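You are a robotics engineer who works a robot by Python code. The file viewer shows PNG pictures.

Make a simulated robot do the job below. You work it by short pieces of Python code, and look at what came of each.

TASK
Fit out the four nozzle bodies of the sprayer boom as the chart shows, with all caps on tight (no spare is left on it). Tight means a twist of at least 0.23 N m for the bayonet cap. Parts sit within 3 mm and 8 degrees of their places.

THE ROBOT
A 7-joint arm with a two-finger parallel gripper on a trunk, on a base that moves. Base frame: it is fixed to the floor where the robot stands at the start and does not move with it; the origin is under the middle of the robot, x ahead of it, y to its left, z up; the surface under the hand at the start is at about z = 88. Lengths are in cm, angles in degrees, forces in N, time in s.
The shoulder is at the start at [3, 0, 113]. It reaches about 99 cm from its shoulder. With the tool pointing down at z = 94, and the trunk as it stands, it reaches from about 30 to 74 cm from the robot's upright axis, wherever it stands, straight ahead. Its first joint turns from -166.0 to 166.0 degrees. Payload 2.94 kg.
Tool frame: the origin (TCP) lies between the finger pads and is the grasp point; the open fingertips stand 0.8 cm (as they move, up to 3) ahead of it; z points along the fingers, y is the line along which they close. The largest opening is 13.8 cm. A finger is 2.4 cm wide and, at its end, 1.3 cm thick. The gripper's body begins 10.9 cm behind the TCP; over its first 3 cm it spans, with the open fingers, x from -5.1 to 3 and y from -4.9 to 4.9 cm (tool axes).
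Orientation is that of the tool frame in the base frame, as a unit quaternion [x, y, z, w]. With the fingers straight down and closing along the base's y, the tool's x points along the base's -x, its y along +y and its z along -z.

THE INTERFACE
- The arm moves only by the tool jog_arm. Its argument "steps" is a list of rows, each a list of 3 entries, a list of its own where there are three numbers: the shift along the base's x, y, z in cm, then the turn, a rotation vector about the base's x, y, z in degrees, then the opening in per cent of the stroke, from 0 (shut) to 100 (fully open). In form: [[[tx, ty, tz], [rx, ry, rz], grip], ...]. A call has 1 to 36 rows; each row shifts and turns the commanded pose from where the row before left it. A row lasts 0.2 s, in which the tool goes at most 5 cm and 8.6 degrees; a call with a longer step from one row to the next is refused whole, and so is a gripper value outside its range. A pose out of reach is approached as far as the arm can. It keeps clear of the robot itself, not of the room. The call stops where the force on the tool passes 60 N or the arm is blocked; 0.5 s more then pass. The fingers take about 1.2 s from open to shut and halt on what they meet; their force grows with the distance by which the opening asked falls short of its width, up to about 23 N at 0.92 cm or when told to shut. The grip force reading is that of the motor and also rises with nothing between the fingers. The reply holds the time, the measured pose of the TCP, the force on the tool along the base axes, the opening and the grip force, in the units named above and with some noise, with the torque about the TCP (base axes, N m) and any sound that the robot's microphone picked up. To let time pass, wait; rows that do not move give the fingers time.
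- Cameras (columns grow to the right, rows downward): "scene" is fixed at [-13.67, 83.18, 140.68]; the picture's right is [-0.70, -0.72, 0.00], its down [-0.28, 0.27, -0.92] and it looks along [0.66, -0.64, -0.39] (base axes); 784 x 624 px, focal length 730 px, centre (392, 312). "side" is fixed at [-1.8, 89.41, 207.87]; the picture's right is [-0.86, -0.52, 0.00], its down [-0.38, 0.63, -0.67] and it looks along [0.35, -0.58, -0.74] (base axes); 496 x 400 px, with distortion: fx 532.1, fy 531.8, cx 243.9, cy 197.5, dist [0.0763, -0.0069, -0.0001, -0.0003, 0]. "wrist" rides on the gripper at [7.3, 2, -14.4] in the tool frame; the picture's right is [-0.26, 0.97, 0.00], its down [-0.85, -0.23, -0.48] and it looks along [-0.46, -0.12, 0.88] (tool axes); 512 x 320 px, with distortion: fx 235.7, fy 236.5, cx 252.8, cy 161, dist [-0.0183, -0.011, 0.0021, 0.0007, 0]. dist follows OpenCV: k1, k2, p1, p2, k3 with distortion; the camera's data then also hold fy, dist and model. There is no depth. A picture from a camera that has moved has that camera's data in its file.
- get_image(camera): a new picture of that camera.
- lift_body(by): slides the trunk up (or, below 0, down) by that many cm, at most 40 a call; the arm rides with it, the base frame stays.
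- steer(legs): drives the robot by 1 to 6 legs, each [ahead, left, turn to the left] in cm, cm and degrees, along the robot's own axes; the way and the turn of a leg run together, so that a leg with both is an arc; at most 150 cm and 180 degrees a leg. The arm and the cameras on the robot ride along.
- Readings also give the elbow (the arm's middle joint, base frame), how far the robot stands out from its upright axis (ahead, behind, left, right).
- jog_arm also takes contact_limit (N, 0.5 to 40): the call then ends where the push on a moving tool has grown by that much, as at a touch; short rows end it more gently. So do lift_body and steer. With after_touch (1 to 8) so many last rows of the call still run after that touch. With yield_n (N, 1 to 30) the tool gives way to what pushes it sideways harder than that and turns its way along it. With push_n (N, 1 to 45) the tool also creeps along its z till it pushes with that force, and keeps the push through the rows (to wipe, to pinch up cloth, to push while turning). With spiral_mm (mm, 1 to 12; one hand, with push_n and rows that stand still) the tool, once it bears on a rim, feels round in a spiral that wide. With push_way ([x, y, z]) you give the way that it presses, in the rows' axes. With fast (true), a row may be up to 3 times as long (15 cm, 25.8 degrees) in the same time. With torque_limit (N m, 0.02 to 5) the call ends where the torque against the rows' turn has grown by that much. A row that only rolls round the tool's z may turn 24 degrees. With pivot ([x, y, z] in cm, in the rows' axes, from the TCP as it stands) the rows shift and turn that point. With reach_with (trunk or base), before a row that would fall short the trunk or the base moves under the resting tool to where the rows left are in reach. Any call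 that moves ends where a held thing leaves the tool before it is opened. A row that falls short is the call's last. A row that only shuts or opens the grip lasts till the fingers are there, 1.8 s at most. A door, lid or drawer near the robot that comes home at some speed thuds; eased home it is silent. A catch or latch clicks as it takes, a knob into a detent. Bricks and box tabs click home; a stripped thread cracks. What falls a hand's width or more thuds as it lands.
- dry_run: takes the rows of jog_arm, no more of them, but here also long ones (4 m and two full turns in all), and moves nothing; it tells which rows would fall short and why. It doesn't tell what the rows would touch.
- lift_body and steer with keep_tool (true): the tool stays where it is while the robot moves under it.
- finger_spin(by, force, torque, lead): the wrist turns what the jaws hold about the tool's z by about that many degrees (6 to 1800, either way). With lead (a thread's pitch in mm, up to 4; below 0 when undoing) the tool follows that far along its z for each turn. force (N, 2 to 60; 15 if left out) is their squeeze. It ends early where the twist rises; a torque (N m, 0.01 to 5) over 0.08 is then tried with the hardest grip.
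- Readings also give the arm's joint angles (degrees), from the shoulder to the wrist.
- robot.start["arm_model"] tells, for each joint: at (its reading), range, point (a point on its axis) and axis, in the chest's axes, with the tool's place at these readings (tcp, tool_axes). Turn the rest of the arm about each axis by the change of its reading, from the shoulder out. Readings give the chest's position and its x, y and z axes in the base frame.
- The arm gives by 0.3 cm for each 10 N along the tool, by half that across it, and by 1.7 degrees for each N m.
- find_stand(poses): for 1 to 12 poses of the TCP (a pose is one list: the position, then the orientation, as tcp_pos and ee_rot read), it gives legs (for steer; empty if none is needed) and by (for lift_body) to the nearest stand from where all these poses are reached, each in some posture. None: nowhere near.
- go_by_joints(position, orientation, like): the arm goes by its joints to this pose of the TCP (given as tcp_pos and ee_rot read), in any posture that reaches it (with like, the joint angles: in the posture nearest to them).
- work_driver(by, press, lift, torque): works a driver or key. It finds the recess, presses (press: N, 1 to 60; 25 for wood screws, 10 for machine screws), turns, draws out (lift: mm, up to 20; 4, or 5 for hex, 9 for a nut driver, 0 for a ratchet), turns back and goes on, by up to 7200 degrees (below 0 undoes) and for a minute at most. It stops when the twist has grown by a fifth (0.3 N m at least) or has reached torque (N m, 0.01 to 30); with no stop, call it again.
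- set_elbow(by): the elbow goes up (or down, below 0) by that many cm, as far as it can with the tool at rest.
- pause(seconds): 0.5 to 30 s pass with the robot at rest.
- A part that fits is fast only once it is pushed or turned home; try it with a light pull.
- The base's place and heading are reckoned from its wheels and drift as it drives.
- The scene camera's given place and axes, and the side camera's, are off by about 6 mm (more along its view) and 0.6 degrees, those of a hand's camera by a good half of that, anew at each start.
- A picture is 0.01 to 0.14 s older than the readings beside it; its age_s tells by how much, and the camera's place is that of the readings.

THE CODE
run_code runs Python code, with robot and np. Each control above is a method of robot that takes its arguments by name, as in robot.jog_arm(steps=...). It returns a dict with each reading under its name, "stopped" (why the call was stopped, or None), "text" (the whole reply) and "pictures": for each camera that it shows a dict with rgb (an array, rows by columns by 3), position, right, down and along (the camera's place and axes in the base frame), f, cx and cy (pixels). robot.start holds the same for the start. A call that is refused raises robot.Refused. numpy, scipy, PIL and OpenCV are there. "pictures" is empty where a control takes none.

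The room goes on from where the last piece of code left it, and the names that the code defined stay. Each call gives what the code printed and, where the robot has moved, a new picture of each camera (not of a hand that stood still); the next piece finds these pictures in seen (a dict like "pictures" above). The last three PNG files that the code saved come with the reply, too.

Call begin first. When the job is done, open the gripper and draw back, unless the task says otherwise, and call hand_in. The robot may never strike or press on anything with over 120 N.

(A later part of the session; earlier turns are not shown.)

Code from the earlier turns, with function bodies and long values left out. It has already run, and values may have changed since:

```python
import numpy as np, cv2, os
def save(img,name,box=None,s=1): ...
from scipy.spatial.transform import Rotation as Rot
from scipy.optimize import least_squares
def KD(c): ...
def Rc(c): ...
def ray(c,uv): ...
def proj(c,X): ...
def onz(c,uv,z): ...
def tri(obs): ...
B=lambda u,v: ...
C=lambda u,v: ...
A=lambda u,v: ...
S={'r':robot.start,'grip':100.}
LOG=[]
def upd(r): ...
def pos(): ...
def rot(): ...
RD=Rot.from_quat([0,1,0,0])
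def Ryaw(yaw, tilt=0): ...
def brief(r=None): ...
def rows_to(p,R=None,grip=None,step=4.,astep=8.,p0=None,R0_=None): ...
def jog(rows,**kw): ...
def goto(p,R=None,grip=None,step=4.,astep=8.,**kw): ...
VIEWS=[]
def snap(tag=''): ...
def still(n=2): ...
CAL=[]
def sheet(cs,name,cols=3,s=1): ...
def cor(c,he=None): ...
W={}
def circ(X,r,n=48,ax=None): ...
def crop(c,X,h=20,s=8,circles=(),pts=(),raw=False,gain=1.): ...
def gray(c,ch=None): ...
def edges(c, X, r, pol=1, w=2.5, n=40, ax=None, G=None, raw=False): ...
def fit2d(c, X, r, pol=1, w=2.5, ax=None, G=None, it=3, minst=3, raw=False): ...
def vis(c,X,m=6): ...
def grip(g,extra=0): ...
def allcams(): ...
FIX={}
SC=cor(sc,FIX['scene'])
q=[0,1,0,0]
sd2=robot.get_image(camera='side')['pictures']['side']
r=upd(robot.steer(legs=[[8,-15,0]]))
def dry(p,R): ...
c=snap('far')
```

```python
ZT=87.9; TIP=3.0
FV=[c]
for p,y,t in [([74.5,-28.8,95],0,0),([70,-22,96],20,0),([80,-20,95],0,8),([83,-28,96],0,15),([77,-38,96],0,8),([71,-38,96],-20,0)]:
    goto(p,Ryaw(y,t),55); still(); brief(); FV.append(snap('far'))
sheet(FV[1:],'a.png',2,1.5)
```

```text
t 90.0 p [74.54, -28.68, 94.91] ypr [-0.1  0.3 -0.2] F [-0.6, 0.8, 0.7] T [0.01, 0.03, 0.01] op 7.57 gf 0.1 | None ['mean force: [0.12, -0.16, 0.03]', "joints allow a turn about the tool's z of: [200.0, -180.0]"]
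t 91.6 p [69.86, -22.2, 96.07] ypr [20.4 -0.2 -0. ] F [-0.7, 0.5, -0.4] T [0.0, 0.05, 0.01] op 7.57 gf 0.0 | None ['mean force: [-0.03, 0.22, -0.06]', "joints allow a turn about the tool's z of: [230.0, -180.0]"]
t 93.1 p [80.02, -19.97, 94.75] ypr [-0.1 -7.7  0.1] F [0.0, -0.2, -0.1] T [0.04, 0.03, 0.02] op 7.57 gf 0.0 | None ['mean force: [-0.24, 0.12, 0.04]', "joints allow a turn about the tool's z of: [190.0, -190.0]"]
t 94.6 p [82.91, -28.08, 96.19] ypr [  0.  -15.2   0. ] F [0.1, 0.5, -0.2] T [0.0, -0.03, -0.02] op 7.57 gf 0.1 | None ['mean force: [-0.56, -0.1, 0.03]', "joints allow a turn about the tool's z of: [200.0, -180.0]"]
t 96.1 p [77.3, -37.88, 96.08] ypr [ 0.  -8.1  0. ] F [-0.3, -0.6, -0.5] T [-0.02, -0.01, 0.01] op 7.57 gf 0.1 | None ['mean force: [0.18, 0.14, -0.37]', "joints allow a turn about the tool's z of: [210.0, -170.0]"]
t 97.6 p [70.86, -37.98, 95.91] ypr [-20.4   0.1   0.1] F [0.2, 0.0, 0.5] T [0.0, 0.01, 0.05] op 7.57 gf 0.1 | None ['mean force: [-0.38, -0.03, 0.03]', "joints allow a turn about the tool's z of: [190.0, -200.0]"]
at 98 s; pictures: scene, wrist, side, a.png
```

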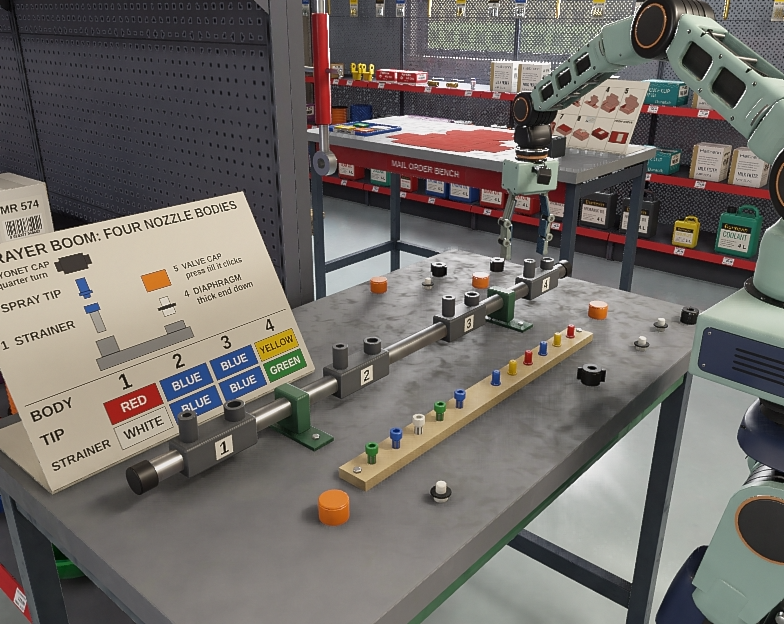

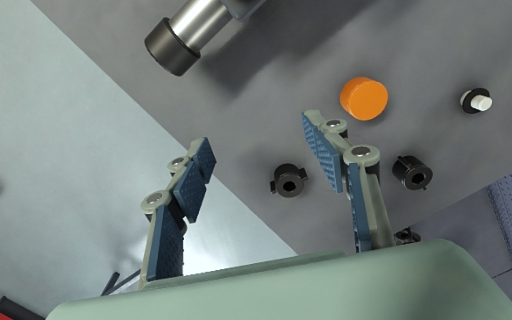

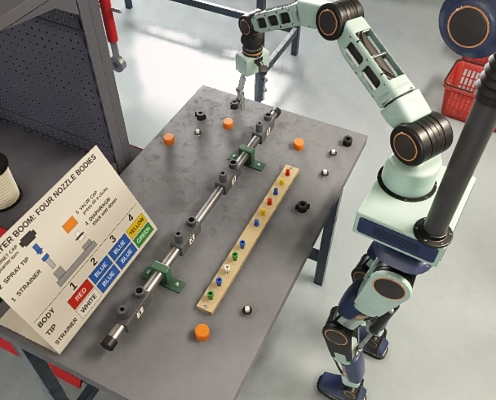

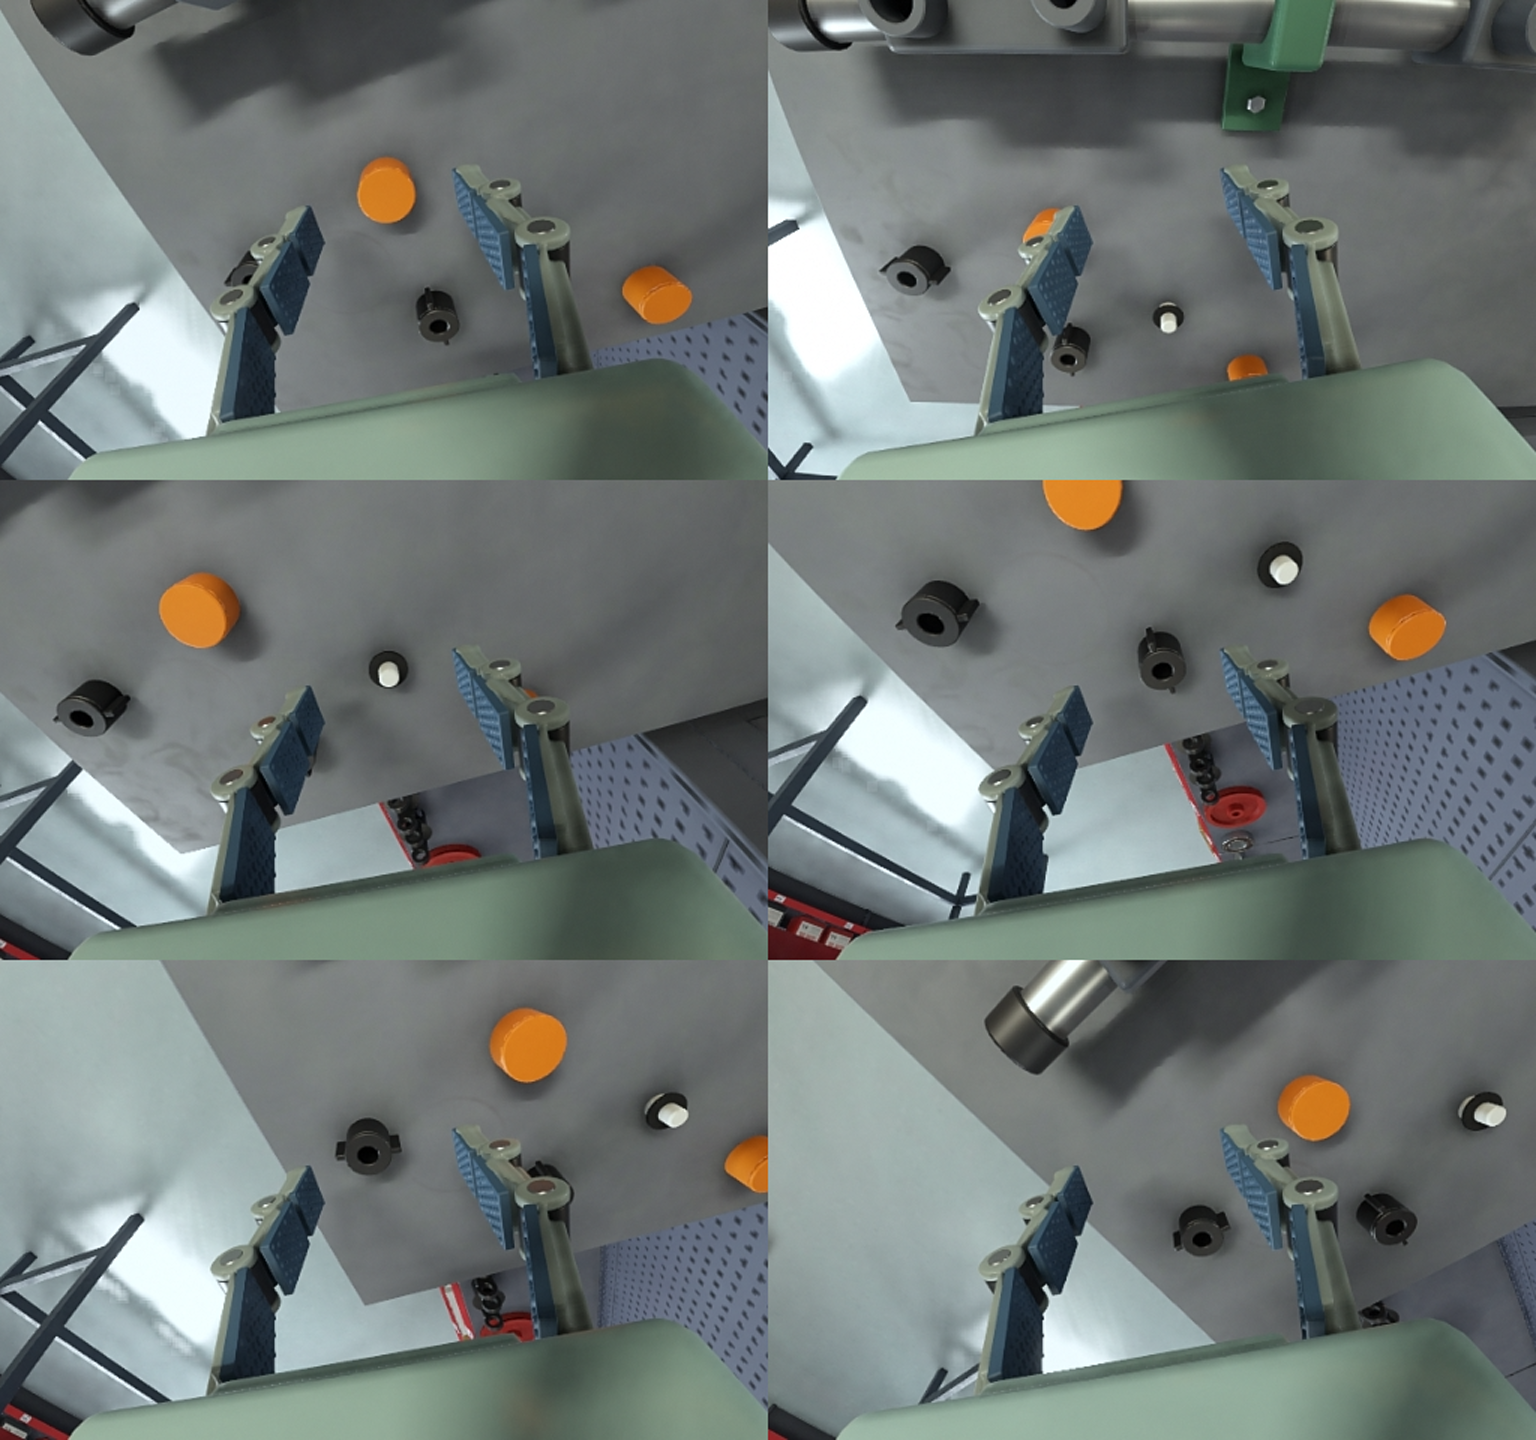

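```python
def chroma(c,kind):
    a=c['rgb'].astype(float); R,G,B_=a[...,0],a[...,1],a[...,2]
    if kind=='orange': return R-B_
    if kind=='red': return R-G
    if kind=='yellow': return (R+G)/2-B_
    if kind=='blue': return B_-R
    if kind=='green': return G-(R+B_)/2
def contour(F,uv,thr,h=30,up=6):
    u0,v0=int(round(uv[0]))-h,int(round(uv[1]))-h
    M=np.array([[up,0,-u0*up],[0,up,-v0*up]],float)
    f=cv2.warpAffine(F.astype(np.float32),M,(2*h*up,2*h*up),flags=cv2.INTER_LINEAR,borderValue=float(F.min()))
    m=(f>thr).astype(np.uint8)
    cs,_=cv2.findContours(m,cv2.RETR_EXTERNAL,cv2.CHAIN_APPROX_NONE)
    cs=[k for k in cs if cv2.contourArea(k)>10*up*up]
    if not cs: return None
    k=max(cs,key=lambda k:cv2.pointPolygonTest(k,(float(h*up),float(h*up)),True))
    return k.reshape(-1,2)/up+[u0,v0]
ANG=np.arange(48)*2*np.pi/48; NN=np.stack([np.cos(ANG),np.sin(ANG)],1)
def sup(q): return (q@NN.T).max(0)
def solid(X,prof,ax=None):
    a=np.array([0,0,1.]) if ax is None else np.array(ax)/np.linalg.norm(ax)
    return np.vstack([circ(np.array(X)+a*z,r,60,ax) for r,z in prof])
def orange_sup(c,X):
    F=chroma(c,'orange'); uv=proj(cor(c),X)
    mx=np.median(F[int(uv[1])-3:int(uv[1])+4,int(uv[0])-3:int(uv[0])+4])
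    k=contour(F,uv,mx*.45,h=45); return sup(k)+.08
oo=[(FV[i],orange_sup(FV[i],W['o3']-[0,0,.5])) for i in [0,1,3,5,6]]
fn=lambda x:np.concatenate([sup(proj(cor(c),solid([x[0],x[1],x[2]],[(x[3],0),(x[3],x[4]-.12),(x[3]-.12,x[4])])))-h for c,h in oo])
s=least_squares(fn,[74.5,-28.8,87.9,1.6,2.2]); print('o3',s.x.round(2),np.std(s.fun))
for c,h in oo:
    s2=least_squares(lambda x:sup(proj(cor(c),solid([x[0],x[1],ZT],[(x[2],0),(x[2],x[3]-.12),(x[2]-.12,x[3])])))-h,[74.5,-28.8,1.6,2.2]); print(s2.x.round(2),np.std(s2.fun).round(2))
H=lambda i,u,v:((u-768*((i-1)%2))/1.5-.17,(v-480*((i-1)//2))/1.5-.17)
for k,o in dict(b3=[(2,906,277),(3,82,718),(4,931,622),(5,367,1154),(6,1201,1239)],b4=[(1,438,326),(2,1069,358),(4,1162,669),(6,1395,1227)],d4=[(2,1168,325),(3,388,676),(4,1285,571),(5,678,1117),(6,1495,1116)]).items():
    o=[(cor(FV[i]),H(i,u,v)) for i,u,v in o]; X=tri(o); W[k]=X; print(k,X.round(2),[np.round(np.linalg.norm(proj(c,X)-uv),1).item() for c,uv in o])
ims=[crop(FV[i],W['b3']-[0,0,.8],h=36,s=5,gain=1.6,circles=[(W['b3'],.62),(W['b3'],1.4),([*W['b3'][:2],ZT],1.4)]) for i in [3,4,5,6]]
ims+=[crop(FV[i],W['d4']-[0,0,.8],h=22.5.__floor__()+2,s=7.5,gain=1.2,circles=[(W['d4'],.5),([*W['d4'][:2],ZT+.8],1.05),([*W['d4'][:2],ZT],.7)]) if False else cv2.resize(crop(FV[i],W['d4']-[0,0,.8],h=24,s=8,gain=1.2,circles=[(W['d4'],.5),([*W['d4'][:2],ZT+.8],1.05),([*W['d4'][:2],ZT],.7)]),(360,360)) for i in [3,4,5,6]]
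sheet(ims,'a.png',4)
sheet([crop(SC,W[k]-[0,0,1],h=20,s=9,raw=True,gain=1.3) for k in ['d1','d2','d3','d4','b1','o1','sW','tB1']],'b.png',4)
```

```text
o3 [ 74.58 -28.72  88.26   1.67   2.32] 0.574553320528563
[ 74.6  -28.79   1.7    2.24] 0.23
[ 74.67 -28.72   1.69   2.45] 0.2
[ 74.71 -28.97   1.7    2.31] 0.37
[ 74.67 -28.65   1.71   2.37] 0.12
[ 74.67 -28.58   1.69   2.43] 0.11
b3 [ 78.3  -38.85  90.3 ] [0.8, 1.4, 1.7, 0.5, 0.7]
b4 [ 84.94 -27.43  90.36] [0.8, 0.7, 0.3, 0.6]
d4 [ 80.93 -19.85  90.12] [0.5, 0.3, 1.2, 0.3, 0.9]
at 98 s; pictures: a.png, b.png
```

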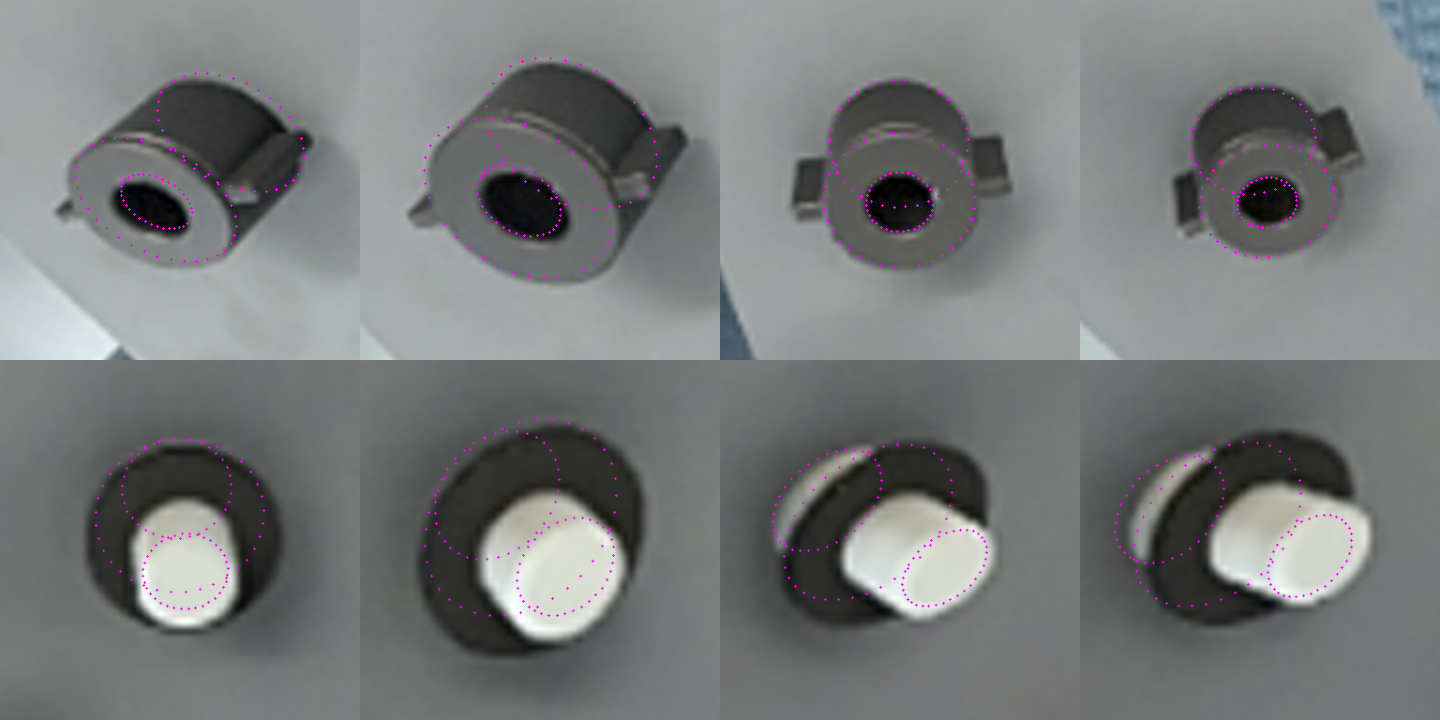

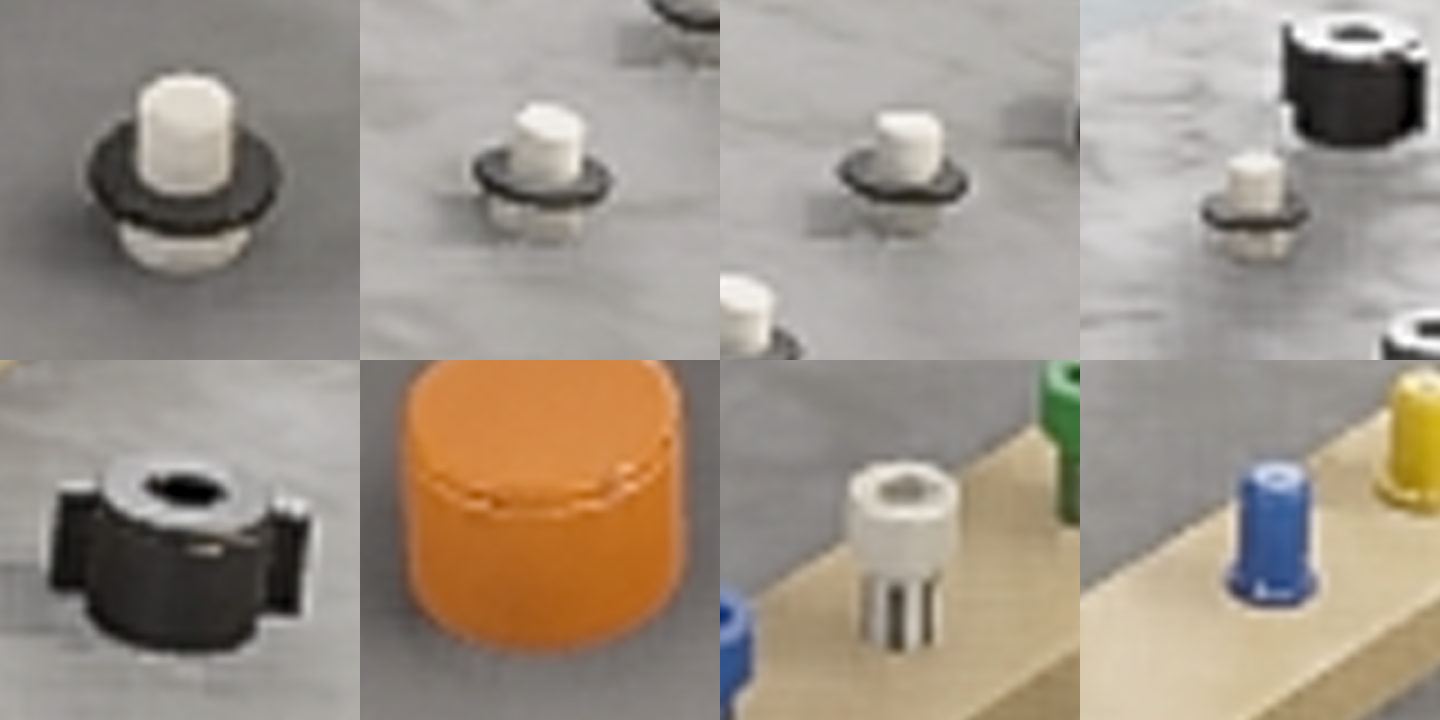

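```python
OP=[(1.69,0),(1.69,2.23),(1.57,2.35)]
def loc_orange(c,X,z=ZT):
    h=orange_sup(c,np.array([X[0],X[1],z+1.5]))
    s=least_squares(lambda x:sup(proj(cor(c),solid([x[0],x[1],z],OP)))-h,X[:2],loss='soft_l1',f_scale=.3)
    return np.array([s.x[0],s.x[1],z]),np.std(s.fun)
goto([74.6,-28.7,95],Ryaw(0),45); still()
def rep(tag):
    c=snap(); X,e=loc_orange(c,W['o3']); print(tag,pos(),(rot()*RD.inv()).as_rotvec(degrees=True).round(2),'cap',X[:2].round(3),round(e,2))
rep('start')
for d in [[.05,0,0]]*4+[[-.05,0,0]]*6+[[0,.05,0]]*5+[[0,-.05,0]]*7+[[0,0,-.3]]*3+[[0,0,.3]]*3:
    jog([[d,[0,0,0],S['grip']]]); rep(str(d))
```

```text
start [ 74.69 -28.82  94.95] [0.11 0.23 0.34] cap [ 74.522 -28.777] 0.19
[0.05, 0, 0] [ 74.78 -28.85  95.06] [0.11 0.23 0.34] cap [ 74.665 -28.701] 0.19
[0.05, 0, 0] [ 74.77 -28.83  95.04] [0.11 0.23 0.34] cap [ 74.654 -28.707] 0.18
[0.05, 0, 0] [ 74.76 -28.83  95.03] [0.11 0.23 0.34] cap [ 74.661 -28.709] 0.18
[0.05, 0, 0] [ 74.76 -28.71  95.05] [0.11 0.23 0.34] cap [ 74.616 -28.761] 0.18
[-0.05, 0, 0] [ 74.75 -28.7   95.04] [0.11 0.23 0.34] cap [ 74.619 -28.764] 0.18
[-0.05, 0, 0] [ 74.77 -28.77  95.05] [0.11 0.23 0.34] cap [ 74.673 -28.742] 0.19
[-0.05, 0, 0] [ 74.72 -28.73  95.05] [0.11 0.23 0.34] cap [ 74.679 -28.749] 0.19
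[-0.05, 0, 0] [ 74.72 -28.74  95.04] [0.11 0.23 0.34] cap [ 74.676 -28.738] 0.2
[-0.05, 0, 0] [ 74.5  -28.65  94.92] [0.11 0.23 0.34] cap [ 74.711 -28.658] 0.21
[-0.05, 0, 0] [ 74.5  -28.66  94.93] [0.11 0.23 0.34] cap [ 74.707 -28.643] 0.2
[0, 0.05, 0] [ 74.51 -28.66  94.94] [0.11 0.23 0.34] cap [ 74.706 -28.644] 0.19
[0, 0.05, 0] [ 74.63 -28.68  95.04] [0.11 0.23 0.34] cap [ 74.68  -28.694] 0.19
[0, 0.05, 0] [ 74.63 -28.68  95.05] [0.11 0.23 0.34] cap [ 74.676 -28.703] 0.2
[0, 0.05, 0] [ 74.62 -28.68  95.05] [0.11 0.23 0.34] cap [ 74.677 -28.702] 0.18
[0, 0.05, 0] [ 74.53 -28.42  95.14] [0.11 0.23 0.34] cap [ 74.768 -28.803] 0.2
[0, -0.05, 0] [ 74.38 -28.53  95.  ] [0.11 0.23 0.34] cap [ 74.667 -28.693] 0.22
[0, -0.05, 0] [ 74.61 -28.57  95.04] [0.11 0.23 0.34] cap [ 74.665 -28.753] 0.18
[0, -0.05, 0] [ 74.61 -28.57  95.03] [0.11 0.23 0.34] cap [ 74.664 -28.751] 0.2
[0, -0.05, 0] [ 74.49 -28.64  95.1 ] [0.11 0.23 0.34] cap [ 74.663 -28.793] 0.21
[0, -0.05, 0] [ 74.53 -28.69  95.1 ] [0.11 0.23 0.34] cap [ 74.668 -28.787] 0.21
[0, -0.05, 0] [ 74.54 -28.68  95.11] [0.11 0.23 0.34] cap [ 74.661 -28.789] 0.21
[0, -0.05, 0] [ 74.4  -28.89  94.96] [0.11 0.23 0.34] cap [ 74.569 -28.751] 0.21
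[0, 0, -0.3] [ 74.48 -28.86  94.67] [0.11 0.23 0.34] cap [ 74.779 -28.694] 0.18
[0, 0, -0.3] [ 74.51 -28.89  94.35] [0.11 0.23 0.34] cap [ 74.765 -28.811] 0.21
[0, 0, -0.3] [ 74.55 -28.88  94.08] [0.11 0.23 0.34] cap [ 74.642 -28.808] 0.2
[0, 0, 0.3] [ 74.56 -28.89  94.44] [0.   0.11 0.23] cap [ 74.684 -28.772] 0.19
[0, 0, 0.3] [ 74.61 -28.87  94.77] [0.   0.23 0.23] cap [ 74.684 -28.672] 0.19
[0, 0, 0.3] [ 74.58 -28.86  95.  ] [0.   0.23 0.23] cap [ 74.615 -28.657] 0.17
at 111 s; pictures: scene, wrist, side
```

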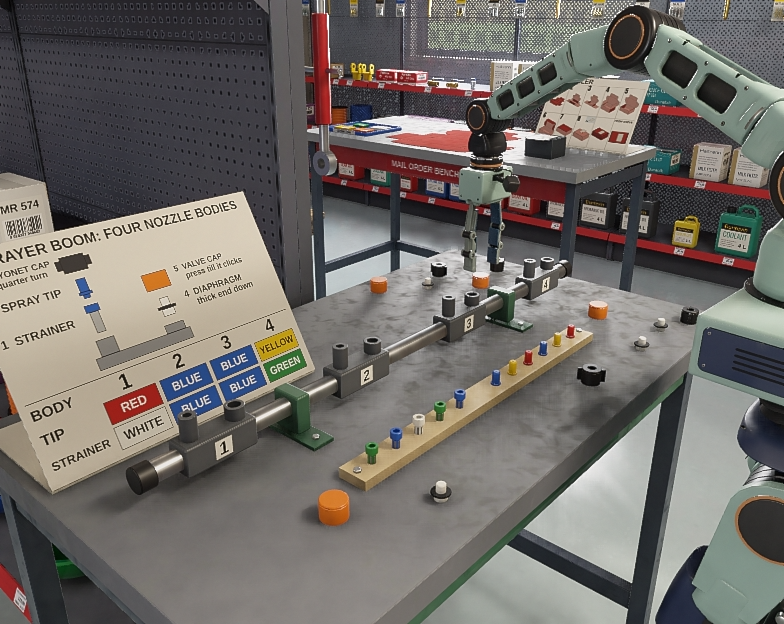

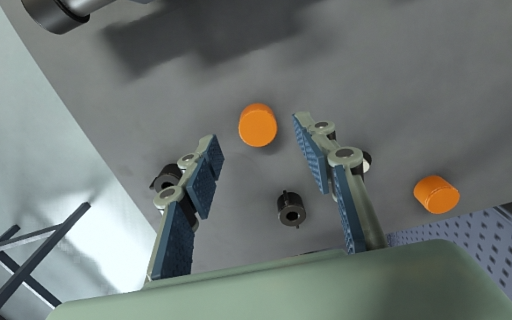

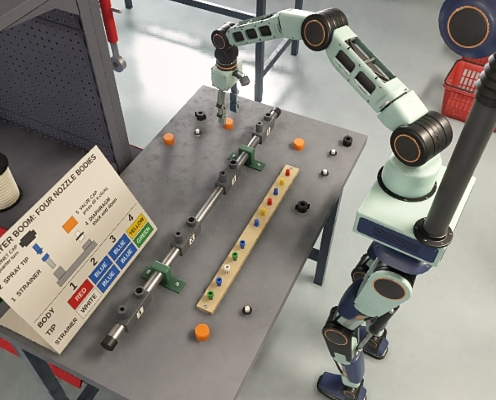

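```python
for l in LOG[-29:]:
    print(l['time_s'],l['tcp_pos'],l['joint angles'],l['chest position'],np.array(l['chest axes'])[0,1:],np.array(l['chest axes'])[1,2],l['robot x, y, heading'],l['trunk travel left (down, up)'])
```

```text
99.2 [74.69, -28.82, 94.95] [18.6, 61.5, 13.1, 58.7, -13.1, 61.3, -6.0] [7.89, -14.83, 122.02] [0.0003 0.    ] 0.0 [7.76, -14.79, -0.2] [-44.0, 1.3]
99.7 [74.78, -28.85, 95.06] [18.6, 61.7, 13.1, 58.1, -13.1, 61.6, -6.1] [7.9, -14.84, 122.02] [ 0.0003 -0.0001] 0.0 [7.76, -14.79, -0.2] [-44.0, 1.3]
100.0 [74.77, -28.83, 95.04] [18.5, 61.7, 13.1, 58.2, -13.1, 61.6, -6.1] [7.89, -14.83, 122.02] [0.0003 0.    ] 0.0 [7.76, -14.79, -0.2] [-44.0, 1.3]
100.3 [74.76, -28.83, 95.03] [18.5, 61.7, 13.1, 58.2, -13.1, 61.5, -6.0] [7.89, -14.83, 122.02] [0.0003 0.    ] 0.0 [7.76, -14.79, -0.2] [-44.0, 1.3]
100.7 [74.76, -28.71, 95.05] [18.5, 61.8, 13.1, 58.0, -13.1, 61.7, -6.0] [7.89, -14.83, 122.02] [0.0003 0.    ] 0.0 [7.76, -14.79, -0.2] [-44.0, 1.3]
101.0 [74.75, -28.7, 95.04] [18.4, 61.8, 13.1, 58.0, -13.1, 61.6, -6.0] [7.89, -14.84, 122.02] [0.0003 0.    ] 0.0 [7.76, -14.79, -0.2] [-44.0, 1.3]
101.4 [74.77, -28.77, 95.05] [18.5, 61.8, 13.1, 58.2, -13.1, 61.5, -6.1] [7.88, -14.84, 122.02] [0.0003 0.    ] 0.0 [7.76, -14.79, -0.2] [-44.0, 1.3]
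102.1 [74.72, -28.73, 95.05] [18.5, 61.6, 13.1, 58.5, -13.1, 61.4, -6.0] [7.89, -14.83, 122.02] [0.0003 0.    ] 0.0 [7.76, -14.78, -0.2] [-44.0, 1.3]
102.3 [74.72, -28.74, 95.04] [18.5, 61.6, 13.1, 58.5, -13.1, 61.4, -6.0] [7.89, -14.83, 122.02] [0.0003 0.    ] 0.0 [7.76, -14.79, -0.2] [-44.0, 1.3]
102.8 [74.5, -28.65, 94.92] [18.6, 61.4, 13.1, 59.0, -13.1, 61.1, -6.0] [7.88, -14.83, 122.02] [0.0003 0.0001] 0.0 [7.76, -14.79, -0.2] [-44.0, 1.3]
103.1 [74.5, -28.66, 94.93] [18.6, 61.4, 13.1, 59.0, -13.1, 61.1, -6.0] [7.89, -14.84, 122.02] [0.0003 0.    ] 0.0 [7.76, -14.79, -0.2] [-44.0, 1.3]
103.4 [74.51, -28.66, 94.94] [18.6, 61.4, 13.1, 59.0, -13.1, 61.1, -6.0] [7.89, -14.84, 122.02] [0.0003 0.    ] 0.0 [7.76, -14.79, -0.2] [-44.0, 1.3]
103.9 [74.63, -28.68, 95.04] [18.5, 61.3, 13.1, 59.1, -13.1, 61.0, -5.9] [7.89, -14.83, 122.02] [0.0003 0.    ] -0.0001 [7.76, -14.79, -0.2] [-44.0, 1.3]
104.2 [74.63, -28.68, 95.05] [18.5, 61.3, 13.1, 59.1, -13.1, 61.0, -5.8] [7.89, -14.84, 122.02] [0.0003 0.    ] 0.0 [7.76, -14.79, -0.2] [-44.0, 1.3]
104.5 [74.62, -28.68, 95.05] [18.5, 61.3, 13.1, 59.1, -13.1, 61.1, -5.9] [7.89, -14.84, 122.02] [0.0003 0.    ] 0.0 [7.76, -14.79, -0.2] [-44.0, 1.3]
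104.9 [74.53, -28.42, 95.14] [18.4, 61.3, 13.1, 59.2, -13.1, 61.0, -5.7] [7.89, -14.83, 122.02] [0.0003 0.    ] -0.0001 [7.76, -14.79, -0.2] [-44.0, 1.3]
105.5 [74.38, -28.53, 95.0] [18.5, 61.2, 13.1, 59.4, -13.1, 60.9, -5.8] [7.88, -14.84, 122.02] [0.0003 0.    ] 0.0 [7.76, -14.79, -0.2] [-44.0, 1.3]
105.9 [74.61, -28.57, 95.04] [18.5, 61.3, 13.1, 59.1, -13.0, 61.1, -5.9] [7.89, -14.84, 122.02] [0.0003 0.    ] 0.0 [7.76, -14.79, -0.2] [-44.0, 1.3]
106.2 [74.61, -28.57, 95.03] [18.5, 61.3, 13.1, 59.1, -13.0, 61.1, -5.9] [7.89, -14.83, 122.02] [0.0003 0.    ] 0.0 [7.76, -14.79, -0.2] [-44.0, 1.3]
106.6 [74.49, -28.64, 95.1] [18.6, 61.2, 13.1, 59.3, -13.1, 60.9, -5.9] [7.88, -14.84, 122.02] [0.0003 0.    ] 0.0 [7.76, -14.78, -0.2] [-44.0, 1.3]
107.3 [74.53, -28.69, 95.1] [18.6, 61.3, 13.1, 59.1, -13.0, 61.1, -6.0] [7.89, -14.84, 122.02] [0.0003 0.    ] 0.0 [7.76, -14.79, -0.2] [-44.0, 1.3]
107.5 [74.54, -28.68, 95.11] [18.6, 61.3, 13.1, 59.1, -13.0, 61.1, -6.0] [7.89, -14.84, 122.02] [0.0003 0.    ] 0.0 [7.76, -14.79, -0.2] [-44.0, 1.3]
108.0 [74.4, -28.89, 94.96] [18.7, 61.4, 13.1, 59.0, -13.0, 61.2, -6.1] [7.89, -14.84, 122.02] [0.0003 0.    ] 0.0001 [7.76, -14.79, -0.2] [-44.0, 1.3]
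108.4 [74.48, -28.86, 94.67] [18.7, 61.6, 13.0, 59.0, -13.1, 60.9, -6.1] [7.9, -14.84, 122.02] [ 0.0003 -0.0001] 0.0 [7.76, -14.79, -0.2] [-44.0, 1.3]
108.9 [74.51, -28.89, 94.35] [18.7, 61.9, 13.0, 58.9, -13.1, 60.6, -6.1] [7.9, -14.84, 122.02] [ 0.0003 -0.0001] 0.0 [7.76, -14.79, -0.2] [-44.0, 1.3]
109.4 [74.55, -28.88, 94.08] [18.7, 62.2, 12.9, 58.9, -13.1, 60.4, -6.1] [7.9, -14.84, 122.01] [ 0.0003 -0.0001] 0.0 [7.76, -14.79, -0.2] [-44.0, 1.3]
109.9 [74.56, -28.89, 94.44] [18.7, 61.9, 13.0, 59.0, -13.1, 60.6, -6.1] [7.88, -14.83, 122.02] [0.0003 0.0001] 0.0 [7.76, -14.79, -0.2] [-44.0, 1.3]
110.5 [74.61, -28.87, 94.77] [18.6, 61.7, 13.0, 58.8, -13.0, 61.0, -6.1] [7.88, -14.83, 122.02] [0.0003 0.    ] -0.0001 [7.76, -14.79, -0.2] [-44.0, 1.3]
110.9 [74.58, -28.86, 95.0] [18.6, 61.4, 13.0, 58.8, -13.0, 61.2, -6.1] [7.88, -14.83, 122.02] [0.0003 0.0001] 0.0 [7.76, -14.79, -0.2] [-44.0, 1.3]
at 111 s; pictures: none, as the robot has not moved
```

```python
AM=robot.start['arm_model']
def fk(l):
    q=np.array(l['joint angles'])-np.array(AM['at'])
    T=np.eye(4)
    for a,p,x in zip(q,AM['point'],AM['axis']):
        x=np.array(x)/np.linalg.norm(x); R=Rot.from_rotvec(x*a,degrees=True).as_matrix(); M=np.eye(4); M[:3,:3]=R; M[:3,3]=np.array(p)-R@p; T=T@M
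    Cx=np.array(l['chest axes']).T
    return np.array(l['chest position'])+Cx@(T[:3,:3]@AM['tcp']+T[:3,3])
cmd=np.cumsum([[0,0,0]]+[[.05,0,0]]*4+[[-.05,0,0]]*6+[[0,.05,0]]*5+[[0,-.05,0]]*7+[[0,0,-.3]]*3+[[0,0,.3]]*3,0)
c0=VIEWS[-29]
for l,c,cm in zip(LOG[-29:],VIEWS[-29:],cmd):
    d=dict(c0); d['rgb']=c['rgb']; d['position']=c0['position']+[0,0,cm[2]]
    X,e=loc_orange(d,W['o3'])
    print(cm.round(2),'img',(np.array([74.522,-28.777])-X[:2]).round(3),'fk',(fk(l)-fk(LOG[-29])).round(2),'tcp',(np.array(l['tcp_pos'])-LOG[-29]['tcp_pos']).round(2),'cam',(c['position']-c0['position']).round(2),c['along'])
```

```text
[0. 0. 0.] img [-0.  0.] fk [0. 0. 0.] tcp [0. 0. 0.] cam [0. 0. 0.] [ 0.4582 -0.1225 -0.8804]
[0.05 0.   0.  ] img [ 0.163 -0.031] fk [ 0.18 -0.12  0.1 ] tcp [ 0.09 -0.03  0.11] cam [0.35 0.04 0.  ] [ 0.4566 -0.1221 -0.8813]
[0.1 0.  0. ] img [ 0.145 -0.011] fk [0.13 0.03 0.05] tcp [ 0.08 -0.01  0.09] cam [ 0.33  0.05 -0.02] [ 0.4565 -0.122  -0.8813]
[0.15 0.   0.  ] img [ 0.135 -0.008] fk [0.18 0.02 0.05] tcp [ 0.07 -0.01  0.08] cam [ 0.33  0.05 -0.03] [ 0.4565 -0.122  -0.8813]
[0.2 0.  0. ] img [0.214 0.051] fk [ 0.17 -0.01  0.05] tcp [0.07 0.11 0.1 ] cam [ 0.36  0.02 -0.01] [ 0.4564 -0.1205 -0.8816]
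[0.15 0.   0.  ] img [0.206 0.064] fk [0.24 0.09 0.05] tcp [0.06 0.12 0.09] cam [ 0.36  0.03 -0.02] [ 0.4563 -0.1205 -0.8816]
[0.1 0.  0. ] img [0.127 0.008] fk [ 0.12  0.03 -0.06] tcp [0.08 0.05 0.1 ] cam [0.29 0.06 0.06] [ 0.4569 -0.1228 -0.8809]
[0.05 0.   0.  ] img [0.076 0.051] fk [ 0.07  0.08 -0.  ] tcp [0.03 0.09 0.1 ] cam [0.24 0.1  0.05] [ 0.4572 -0.1231 -0.8808]
[0. 0. 0.] img [0.07  0.034] fk [ 0.07  0.08 -0.  ] tcp [0.03 0.08 0.09] cam [0.24 0.09 0.05] [ 0.4569 -0.1229 -0.8809]
[-0.05  0.    0.  ] img [-0.085  0.055] fk [-0.07  0.05 -0.04] tcp [-0.19  0.17 -0.03] cam [0.1  0.18 0.1 ] [ 0.457  -0.1223 -0.8811]
[-0.1  0.   0. ] img [-0.073  0.027] fk [-0.06  0.04 -0.05] tcp [-0.19  0.16 -0.02] cam [0.11 0.17 0.11] [ 0.4568 -0.1224 -0.8812]
[-0.1   0.05  0.  ] img [-0.071  0.029] fk [-0.06  0.04 -0.05] tcp [-0.18  0.16 -0.01] cam [0.11 0.17 0.12] [ 0.4567 -0.1223 -0.8812]
[-0.1  0.1  0. ] img [-0.075  0.161] fk [-0.02  0.17  0.01] tcp [-0.06  0.14  0.09] cam [ 0.14  0.2  -0.11] [ 0.4576 -0.1209 -0.881 ]
[-0.1   0.15  0.  ] img [-0.068  0.169] fk [-0.02  0.16  0.01] tcp [-0.06  0.14  0.1 ] cam [ 0.14  0.2  -0.1 ] [ 0.4576 -0.1209 -0.881 ]
[-0.1  0.2  0. ] img [-0.07  0.17] fk [-0.06  0.17  0.01] tcp [-0.07  0.14  0.1 ] cam [ 0.14  0.2  -0.1 ] [ 0.4576 -0.1208 -0.881 ]
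[-0.1   0.25  0.  ] img [-0.077  0.303] fk [-0.06  0.3  -0.05] tcp [-0.16  0.4   0.19] cam [0.14 0.31 0.05] [ 0.4586 -0.1237 -0.8801]
[-0.1  0.2  0. ] img [-0.134  0.235] fk [-0.14  0.22 -0.05] tcp [-0.31  0.29  0.05] cam [0.05 0.28 0.  ] [ 0.4568 -0.1206 -0.8814]
[-0.1   0.15  0.  ] img [-0.072  0.16 ] fk [-0.06  0.21  0.01] tcp [-0.08  0.25  0.09] cam [ 0.14  0.19 -0.03] [ 0.4559 -0.1231 -0.8815]
[-0.1  0.1  0. ] img [-0.071  0.157] fk [-0.06  0.22  0.01] tcp [-0.08  0.25  0.08] cam [ 0.14  0.19 -0.04] [ 0.456  -0.1232 -0.8814]
[-0.1   0.05  0.  ] img [-0.134  0.083] fk [-0.09  0.08  0.01] tcp [-0.2   0.18  0.15] cam [0.   0.04 0.08] [ 0.4575 -0.1208 -0.881 ]
[-0.1  0.   0. ] img [-0.098  0.031] fk [-0.08  0.1   0.01] tcp [-0.16  0.13  0.15] cam [ 0.05 -0.01  0.09] [ 0.4569 -0.1206 -0.8813]
[-0.1  -0.05  0.  ] img [-0.084  0.039] fk [-0.08  0.1   0.01] tcp [-0.15  0.14  0.16] cam [0.05 0.   0.09] [ 0.4572 -0.1208 -0.8811]
[-0.1 -0.1  0. ] img [-0.084 -0.107] fk [-0.13 -0.02 -0.05] tcp [-0.29 -0.07  0.01] cam [ 0.   -0.08  0.12] [ 0.4552 -0.122  -0.8821]
[-0.1 -0.1 -0.3] img [-0.077 -0.114] fk [-0.1  -0.14 -0.3 ] tcp [-0.21 -0.04 -0.28] cam [ 0.17 -0.06 -0.27] [ 0.4583 -0.1209 -0.8806]
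[-0.1 -0.1 -0.6] img [-0.084 -0.109] fk [-0.03 -0.13 -0.58] tcp [-0.18 -0.07 -0.6 ] cam [ 0.12 -0.15 -0.48] [ 0.458  -0.1215 -0.8806]
[-0.1 -0.1 -0.9] img [-0.112 -0.105] fk [-0.1  -0.19 -0.94] tcp [-0.14 -0.06 -0.87] cam [ 0.04 -0.17 -0.83] [ 0.456  -0.1205 -0.8817]
[-0.1 -0.1 -0.6] img [-0.086 -0.117] fk [-0.11 -0.1  -0.62] tcp [-0.13 -0.07 -0.51] cam [ 0.04 -0.15 -0.5 ] [ 0.4583 -0.1201 -0.8806]
[-0.1 -0.1 -0.3] img [-0.021 -0.043] fk [-0.05 -0.01 -0.29] tcp [-0.08 -0.05 -0.18] cam [ 0.16  0.02 -0.24] [ 0.4567 -0.1204 -0.8814]
[-0.1 -0.1  0. ] img [-0.023 -0.036] fk [-0.   -0.04  0.05] tcp [-0.11 -0.04  0.05] cam [ 0.1   0.04 -0.05] [ 0.4579 -0.1205 -0.8809]
at 111 s; pictures: none, as the robot has not moved
```

```python
# nominal tool->camera from the mean of readings
Rs=[];ts=[]
for c in VIEWS:
    Rt=Rot.from_quat(c['q']); Rs.append((Rt.inv()*Rot.from_matrix(Rc(c))).as_quat()); ts.append(Rt.inv().apply(c['position']-c['tcp']))
TCR=Rot.from_quat(Rs[:45]).mean(); TCt=np.mean(ts[:45],0); print(TCt,np.std(ts,0),TCR.as_matrix().T.round(4))
S['cp']=np.mean([np.array(l['tcp_pos'])-cm for l,cm in zip(LOG[-29:],cmd)],0)+cmd[-1]; S['cR']=rot(); S['n']=6; S['nR']=2
def sync(n=0):
    S['cp']=pos(); S['cR']=rot(); S['n']=1; S['nR']=1
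def jog(rows,learn=True,**kw):
    for i in range(0,len(rows),36):
        rr=rows[i:i+36]
        r=upd(robot.jog_arm(steps=rr,**kw))
        d=np.sum([x[0] for x in rr],0); dR=Rot.identity()
        if r['stopped'] and not kw.get('after_touch'):
            import re
            m=re.search(r'row (\d+)',r['stopped']); k=int(m.group(1)) if m else len(rr)
            S['grip']=rr[min(k,len(rr))-1][2]
            if np.linalg.norm(d)>1e-6:
                u=d/np.linalg.norm(d); S['cp']=S['cp']+u*((pos()-S['cp'])@u)
            if any(np.linalg.norm(x[1])>0.5 for x in rr): S['cR']=rot(); S['nR']=1
            S['n']=min(S['n'],3)
            break
        S['grip']=rr[-1][2]
        for x in rr: dR=Rot.from_rotvec(x[1],degrees=True)*dR
        S['cp']=S['cp']+d; S['cR']=dR*S['cR']
        if learn and not kw and np.linalg.norm(d)>1.5 and np.linalg.norm(r['contact_force'])<3:
            e=pos()-S['cp']
            if np.linalg.norm(e)>.45: print('!! pose off by',e.round(2))
            S['n']=min(S['n']+1,8); S['cp']=S['cp']+e/S['n']
            S['nR']=min(S['nR']+1,8); S['cR']=Rot.from_rotvec((rot()*S['cR'].inv()).as_rotvec()/S['nR'])*S['cR']
        if r['stopped']: break
    return r
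def goto(p,R=None,grip=None,step=4.,astep=8.,**kw):
    return jog(rows_to(p,R,grip,step,astep,p0=S['cp'],R0_=S['cR']),**kw)
def move(d,step=4.,**kw): return goto(S['cp']+np.array(d,float),None,None,step,**kw)
def snap(tag='',usecmd=True):
    r=robot.get_image(camera='wrist')
    c=dict(r['pictures']['wrist']); c['tag']=tag
    c['rawpos']=c['position']; c['rawR']=Rc(c); c['op']=S['r']['opening']
    R2=Rot.from_matrix(c['rawR'])*TCR.inv(); p2=c['rawpos']-R2.apply(TCt)
    Rt=Rot.concatenate([rot(),R2]).mean()
    p=(pos()+p2*.7+S['cp']*1.5)/3.2 if usecmd and np.linalg.norm(pos()-S['cp'])<.4 else (pos()+p2*.7)/1.7
    c['tcp']=p; c['q']=Rt.as_quat(); c['cp']=S['cp'].copy(); c['cq']=S['cR'].as_quat()
    c['position']=p+Rt.apply(TCt); c['right'],c['down'],c['along']=(Rt*TCR).as_matrix().T
    VIEWS.append(c); return c
def brief(tag=''):
    r=S['r']
    e=(Rot.from_quat(r['ee_rot'])*RD.inv()).as_euler('ZYX',degrees=True)
    extra=[l for l in r['text'].split('\n') if not any(l.startswith(k) for k in ['time_s','tcp_pos','ee_rot','contact_force','wrist_torque','opening','grip_force','joint angles','elbow','trunk travel','robot x','stands out','chest ','joints allow'])]
    print(tag,'p',r['tcp_pos'],'cp',S['cp'].round(2).tolist(),'ypr',e.round(1).tolist(),'F',r['contact_force'],'T',r['wrist_torque'],'op',r['opening'],'gf',r['grip_force'],'|',[x[:110] for x in extra])
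pct=lambda w:float(np.clip(w/13.8*100,0,100))
def fixed(nm='scene'):
    return cor(robot.get_image(camera=nm)['pictures'][nm],FIX[nm])
def both(X,h=40,s=5,gain=1.2,circles=(),c=None):
    c=c or snap(); f=fixed()
    return [crop(c,X,h=h,s=s,gain=gain,circles=circles),crop(f,X,h=h//2,s=2*s,raw=True,gain=gain,circles=circles)]
c=snap(); X,e=loc_orange(c,W['o3']); print(X,e)
goto([X[0],X[1],92.8],Ryaw(0),pct(5.4)); c=snap(); X,e=loc_orange(c,X); print(X,e,c['tcp'])
d=X-c['tcp']; goto([S['cp'][0]+d[0],S['cp'][1]+d[1],ZT+TIP+.5],Ryaw(0),step=1); brief()
ims=both(X+[0,0,1.5])
grip(pct(2.6),1); brief('closed')
ims+=both(X+[0,0,1.5]); c=VIEWS[-1]
move([0,0,3],step=1); brief('up'); ims+=both(X+[0,0,4.5])
sheet(ims,'a.png',4)
```

```text
[  7.25104923   1.97787901 -14.44789722] [0.07404446 0.06956938 0.09984306] [[-2.619e-01  9.651e-01  2.000e-04]
 [-8.489e-01 -2.303e-01 -4.758e-01]
 [-4.592e-01 -1.248e-01  8.795e-01]]
[ 74.59812805 -28.73620711  87.9       ] 0.17655791838197896
[ 74.65157944 -28.76910581  87.9       ] 0.2583655704147293 [ 74.54160653 -28.68101119  92.80522921]
 p [74.62, -28.81, 91.35] cp [74.7, -28.81, 91.4] ypr [0.1, -0.1, -0.2] F [0.0, -0.1, -0.9] T [-0.06, -0.01, 0.01] op 5.38 gf 0.1 | []
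closed p [74.63, -28.81, 91.35] cp [74.7, -28.81, 91.4] ypr [0.1, -0.1, -0.2] F [0.0, -0.2, 1.0] T [0.02, 0.03, -0.01] op 3.38 gf 17.3 | ['mean force: [0.17, 0.17, 0.23]']
up p [74.63, -28.83, 94.45] cp [74.69, -28.82, 94.41] ypr [0.1, -0.1, -0.2] F [0.8, 0.5, 0.4] T [0.02, -0.01, 0.05] op 3.38 gf 16.8 | []
at 114 s; pictures: scene, wrist, side, a.png
```

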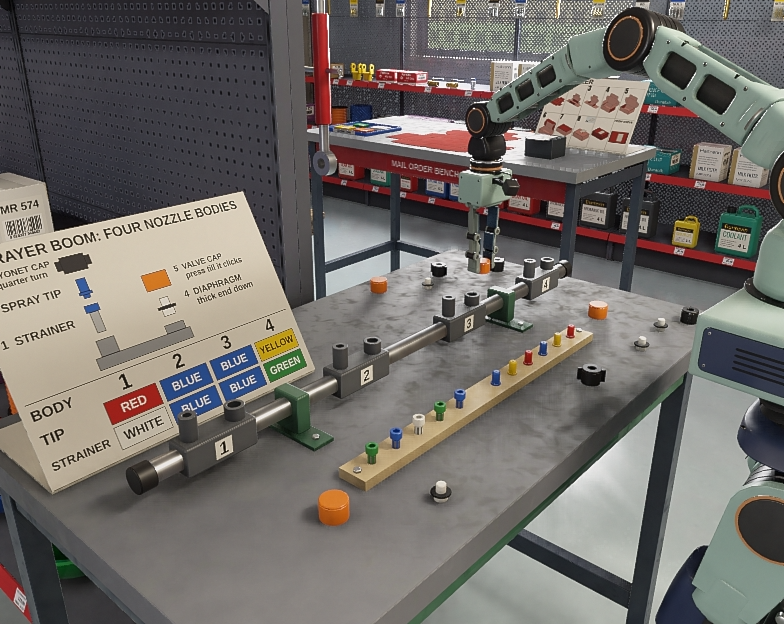

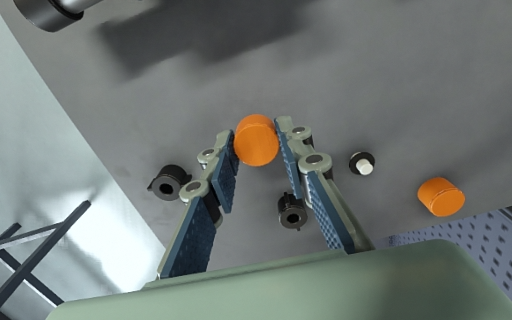

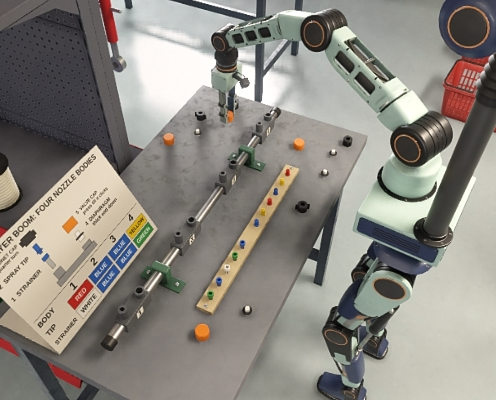

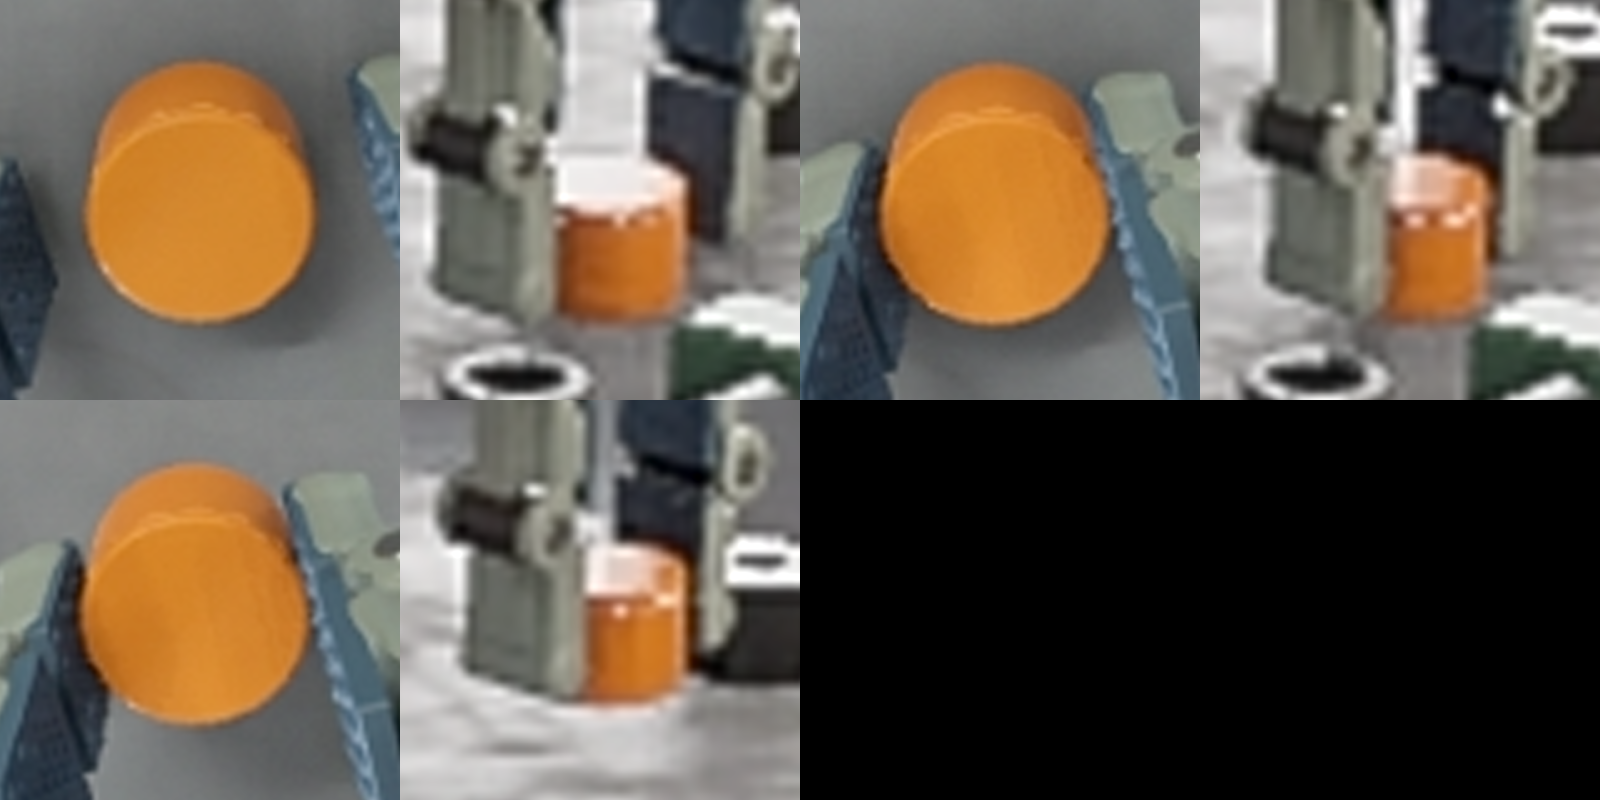

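```python
def totool(c,X): return Rot.from_quat(c['q']).inv().apply(np.array(X)-c['tcp'])
def fromtool(c,x): return c['tcp']+Rot.from_quat(c['q']).apply(x)
c=VIEWS[-1]; X,e=loc_orange(c,c['tcp'],z=c['tcp'][2]-3.5); print(totool(c,X),e)
def stage(y): return np.array([50.5-.075*(y-13.9),y])
def carry(xy,R=None,z=104.5):
    if S['cp'][2]<z-.2: goto([S['cp'][0],S['cp'][1],z],step=3)
    goto([xy[0],xy[1],z],R,step=3.5)
def setdown(z,w,lim=3.,R=None):
    goto([S['cp'][0],S['cp'][1],z+.6],R,step=3)
    r=jog([[[0,0,-.1],[0,0,0],S['grip']]]*8,contact_limit=lim); brief('down')
    grip(pct(w),1)
carry(stage(14),Ryaw(0)); brief()
setdown(ZT+TIP+.5,5.2); brief()
move([0,0,3],step=1.5); c=snap(); W['o3'],e=loc_orange(c,c['tcp']); print(W['o3'],e)
move([0,0,10])
save(c['rgb'],'a.png',None,2)
```

```text
[ 0.03313667 -0.03331774  3.50012101] 0.38863278144629493
 p [50.59, 13.89, 104.46] cp [50.5, 13.99, 104.5] ypr [0.1, -0.2, 0.5] F [0.6, -0.6, 0.8] T [0.08, -0.03, -0.02] op 3.38 gf 17.0 | []
down p [50.59, 13.97, 91.43] cp [50.51, 13.97, 91.43] ypr [0.1, -0.2, 0.5] F [0.0, -0.2, 0.4] T [0.0, -0.01, 0.02] op 3.38 gf 17.2 | ['stopped in row 8: the force on the tool changed by as much as was asked; the commanded pose now lies on the ro']
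 p [50.58, 13.98, 91.43] cp [50.51, 13.97, 91.43] ypr [0.1, -0.5, 0.1] F [0.1, 0.8, -1.3] T [0.03, -0.01, -0.02] op 5.21 gf 0.1 | ['mean force: [-0.13, -0.11, 0.31]']
[50.48803451 13.93189476 87.9       ] 0.17634299073946547
at 126 s; pictures: scene, wrist, side, a.png
```

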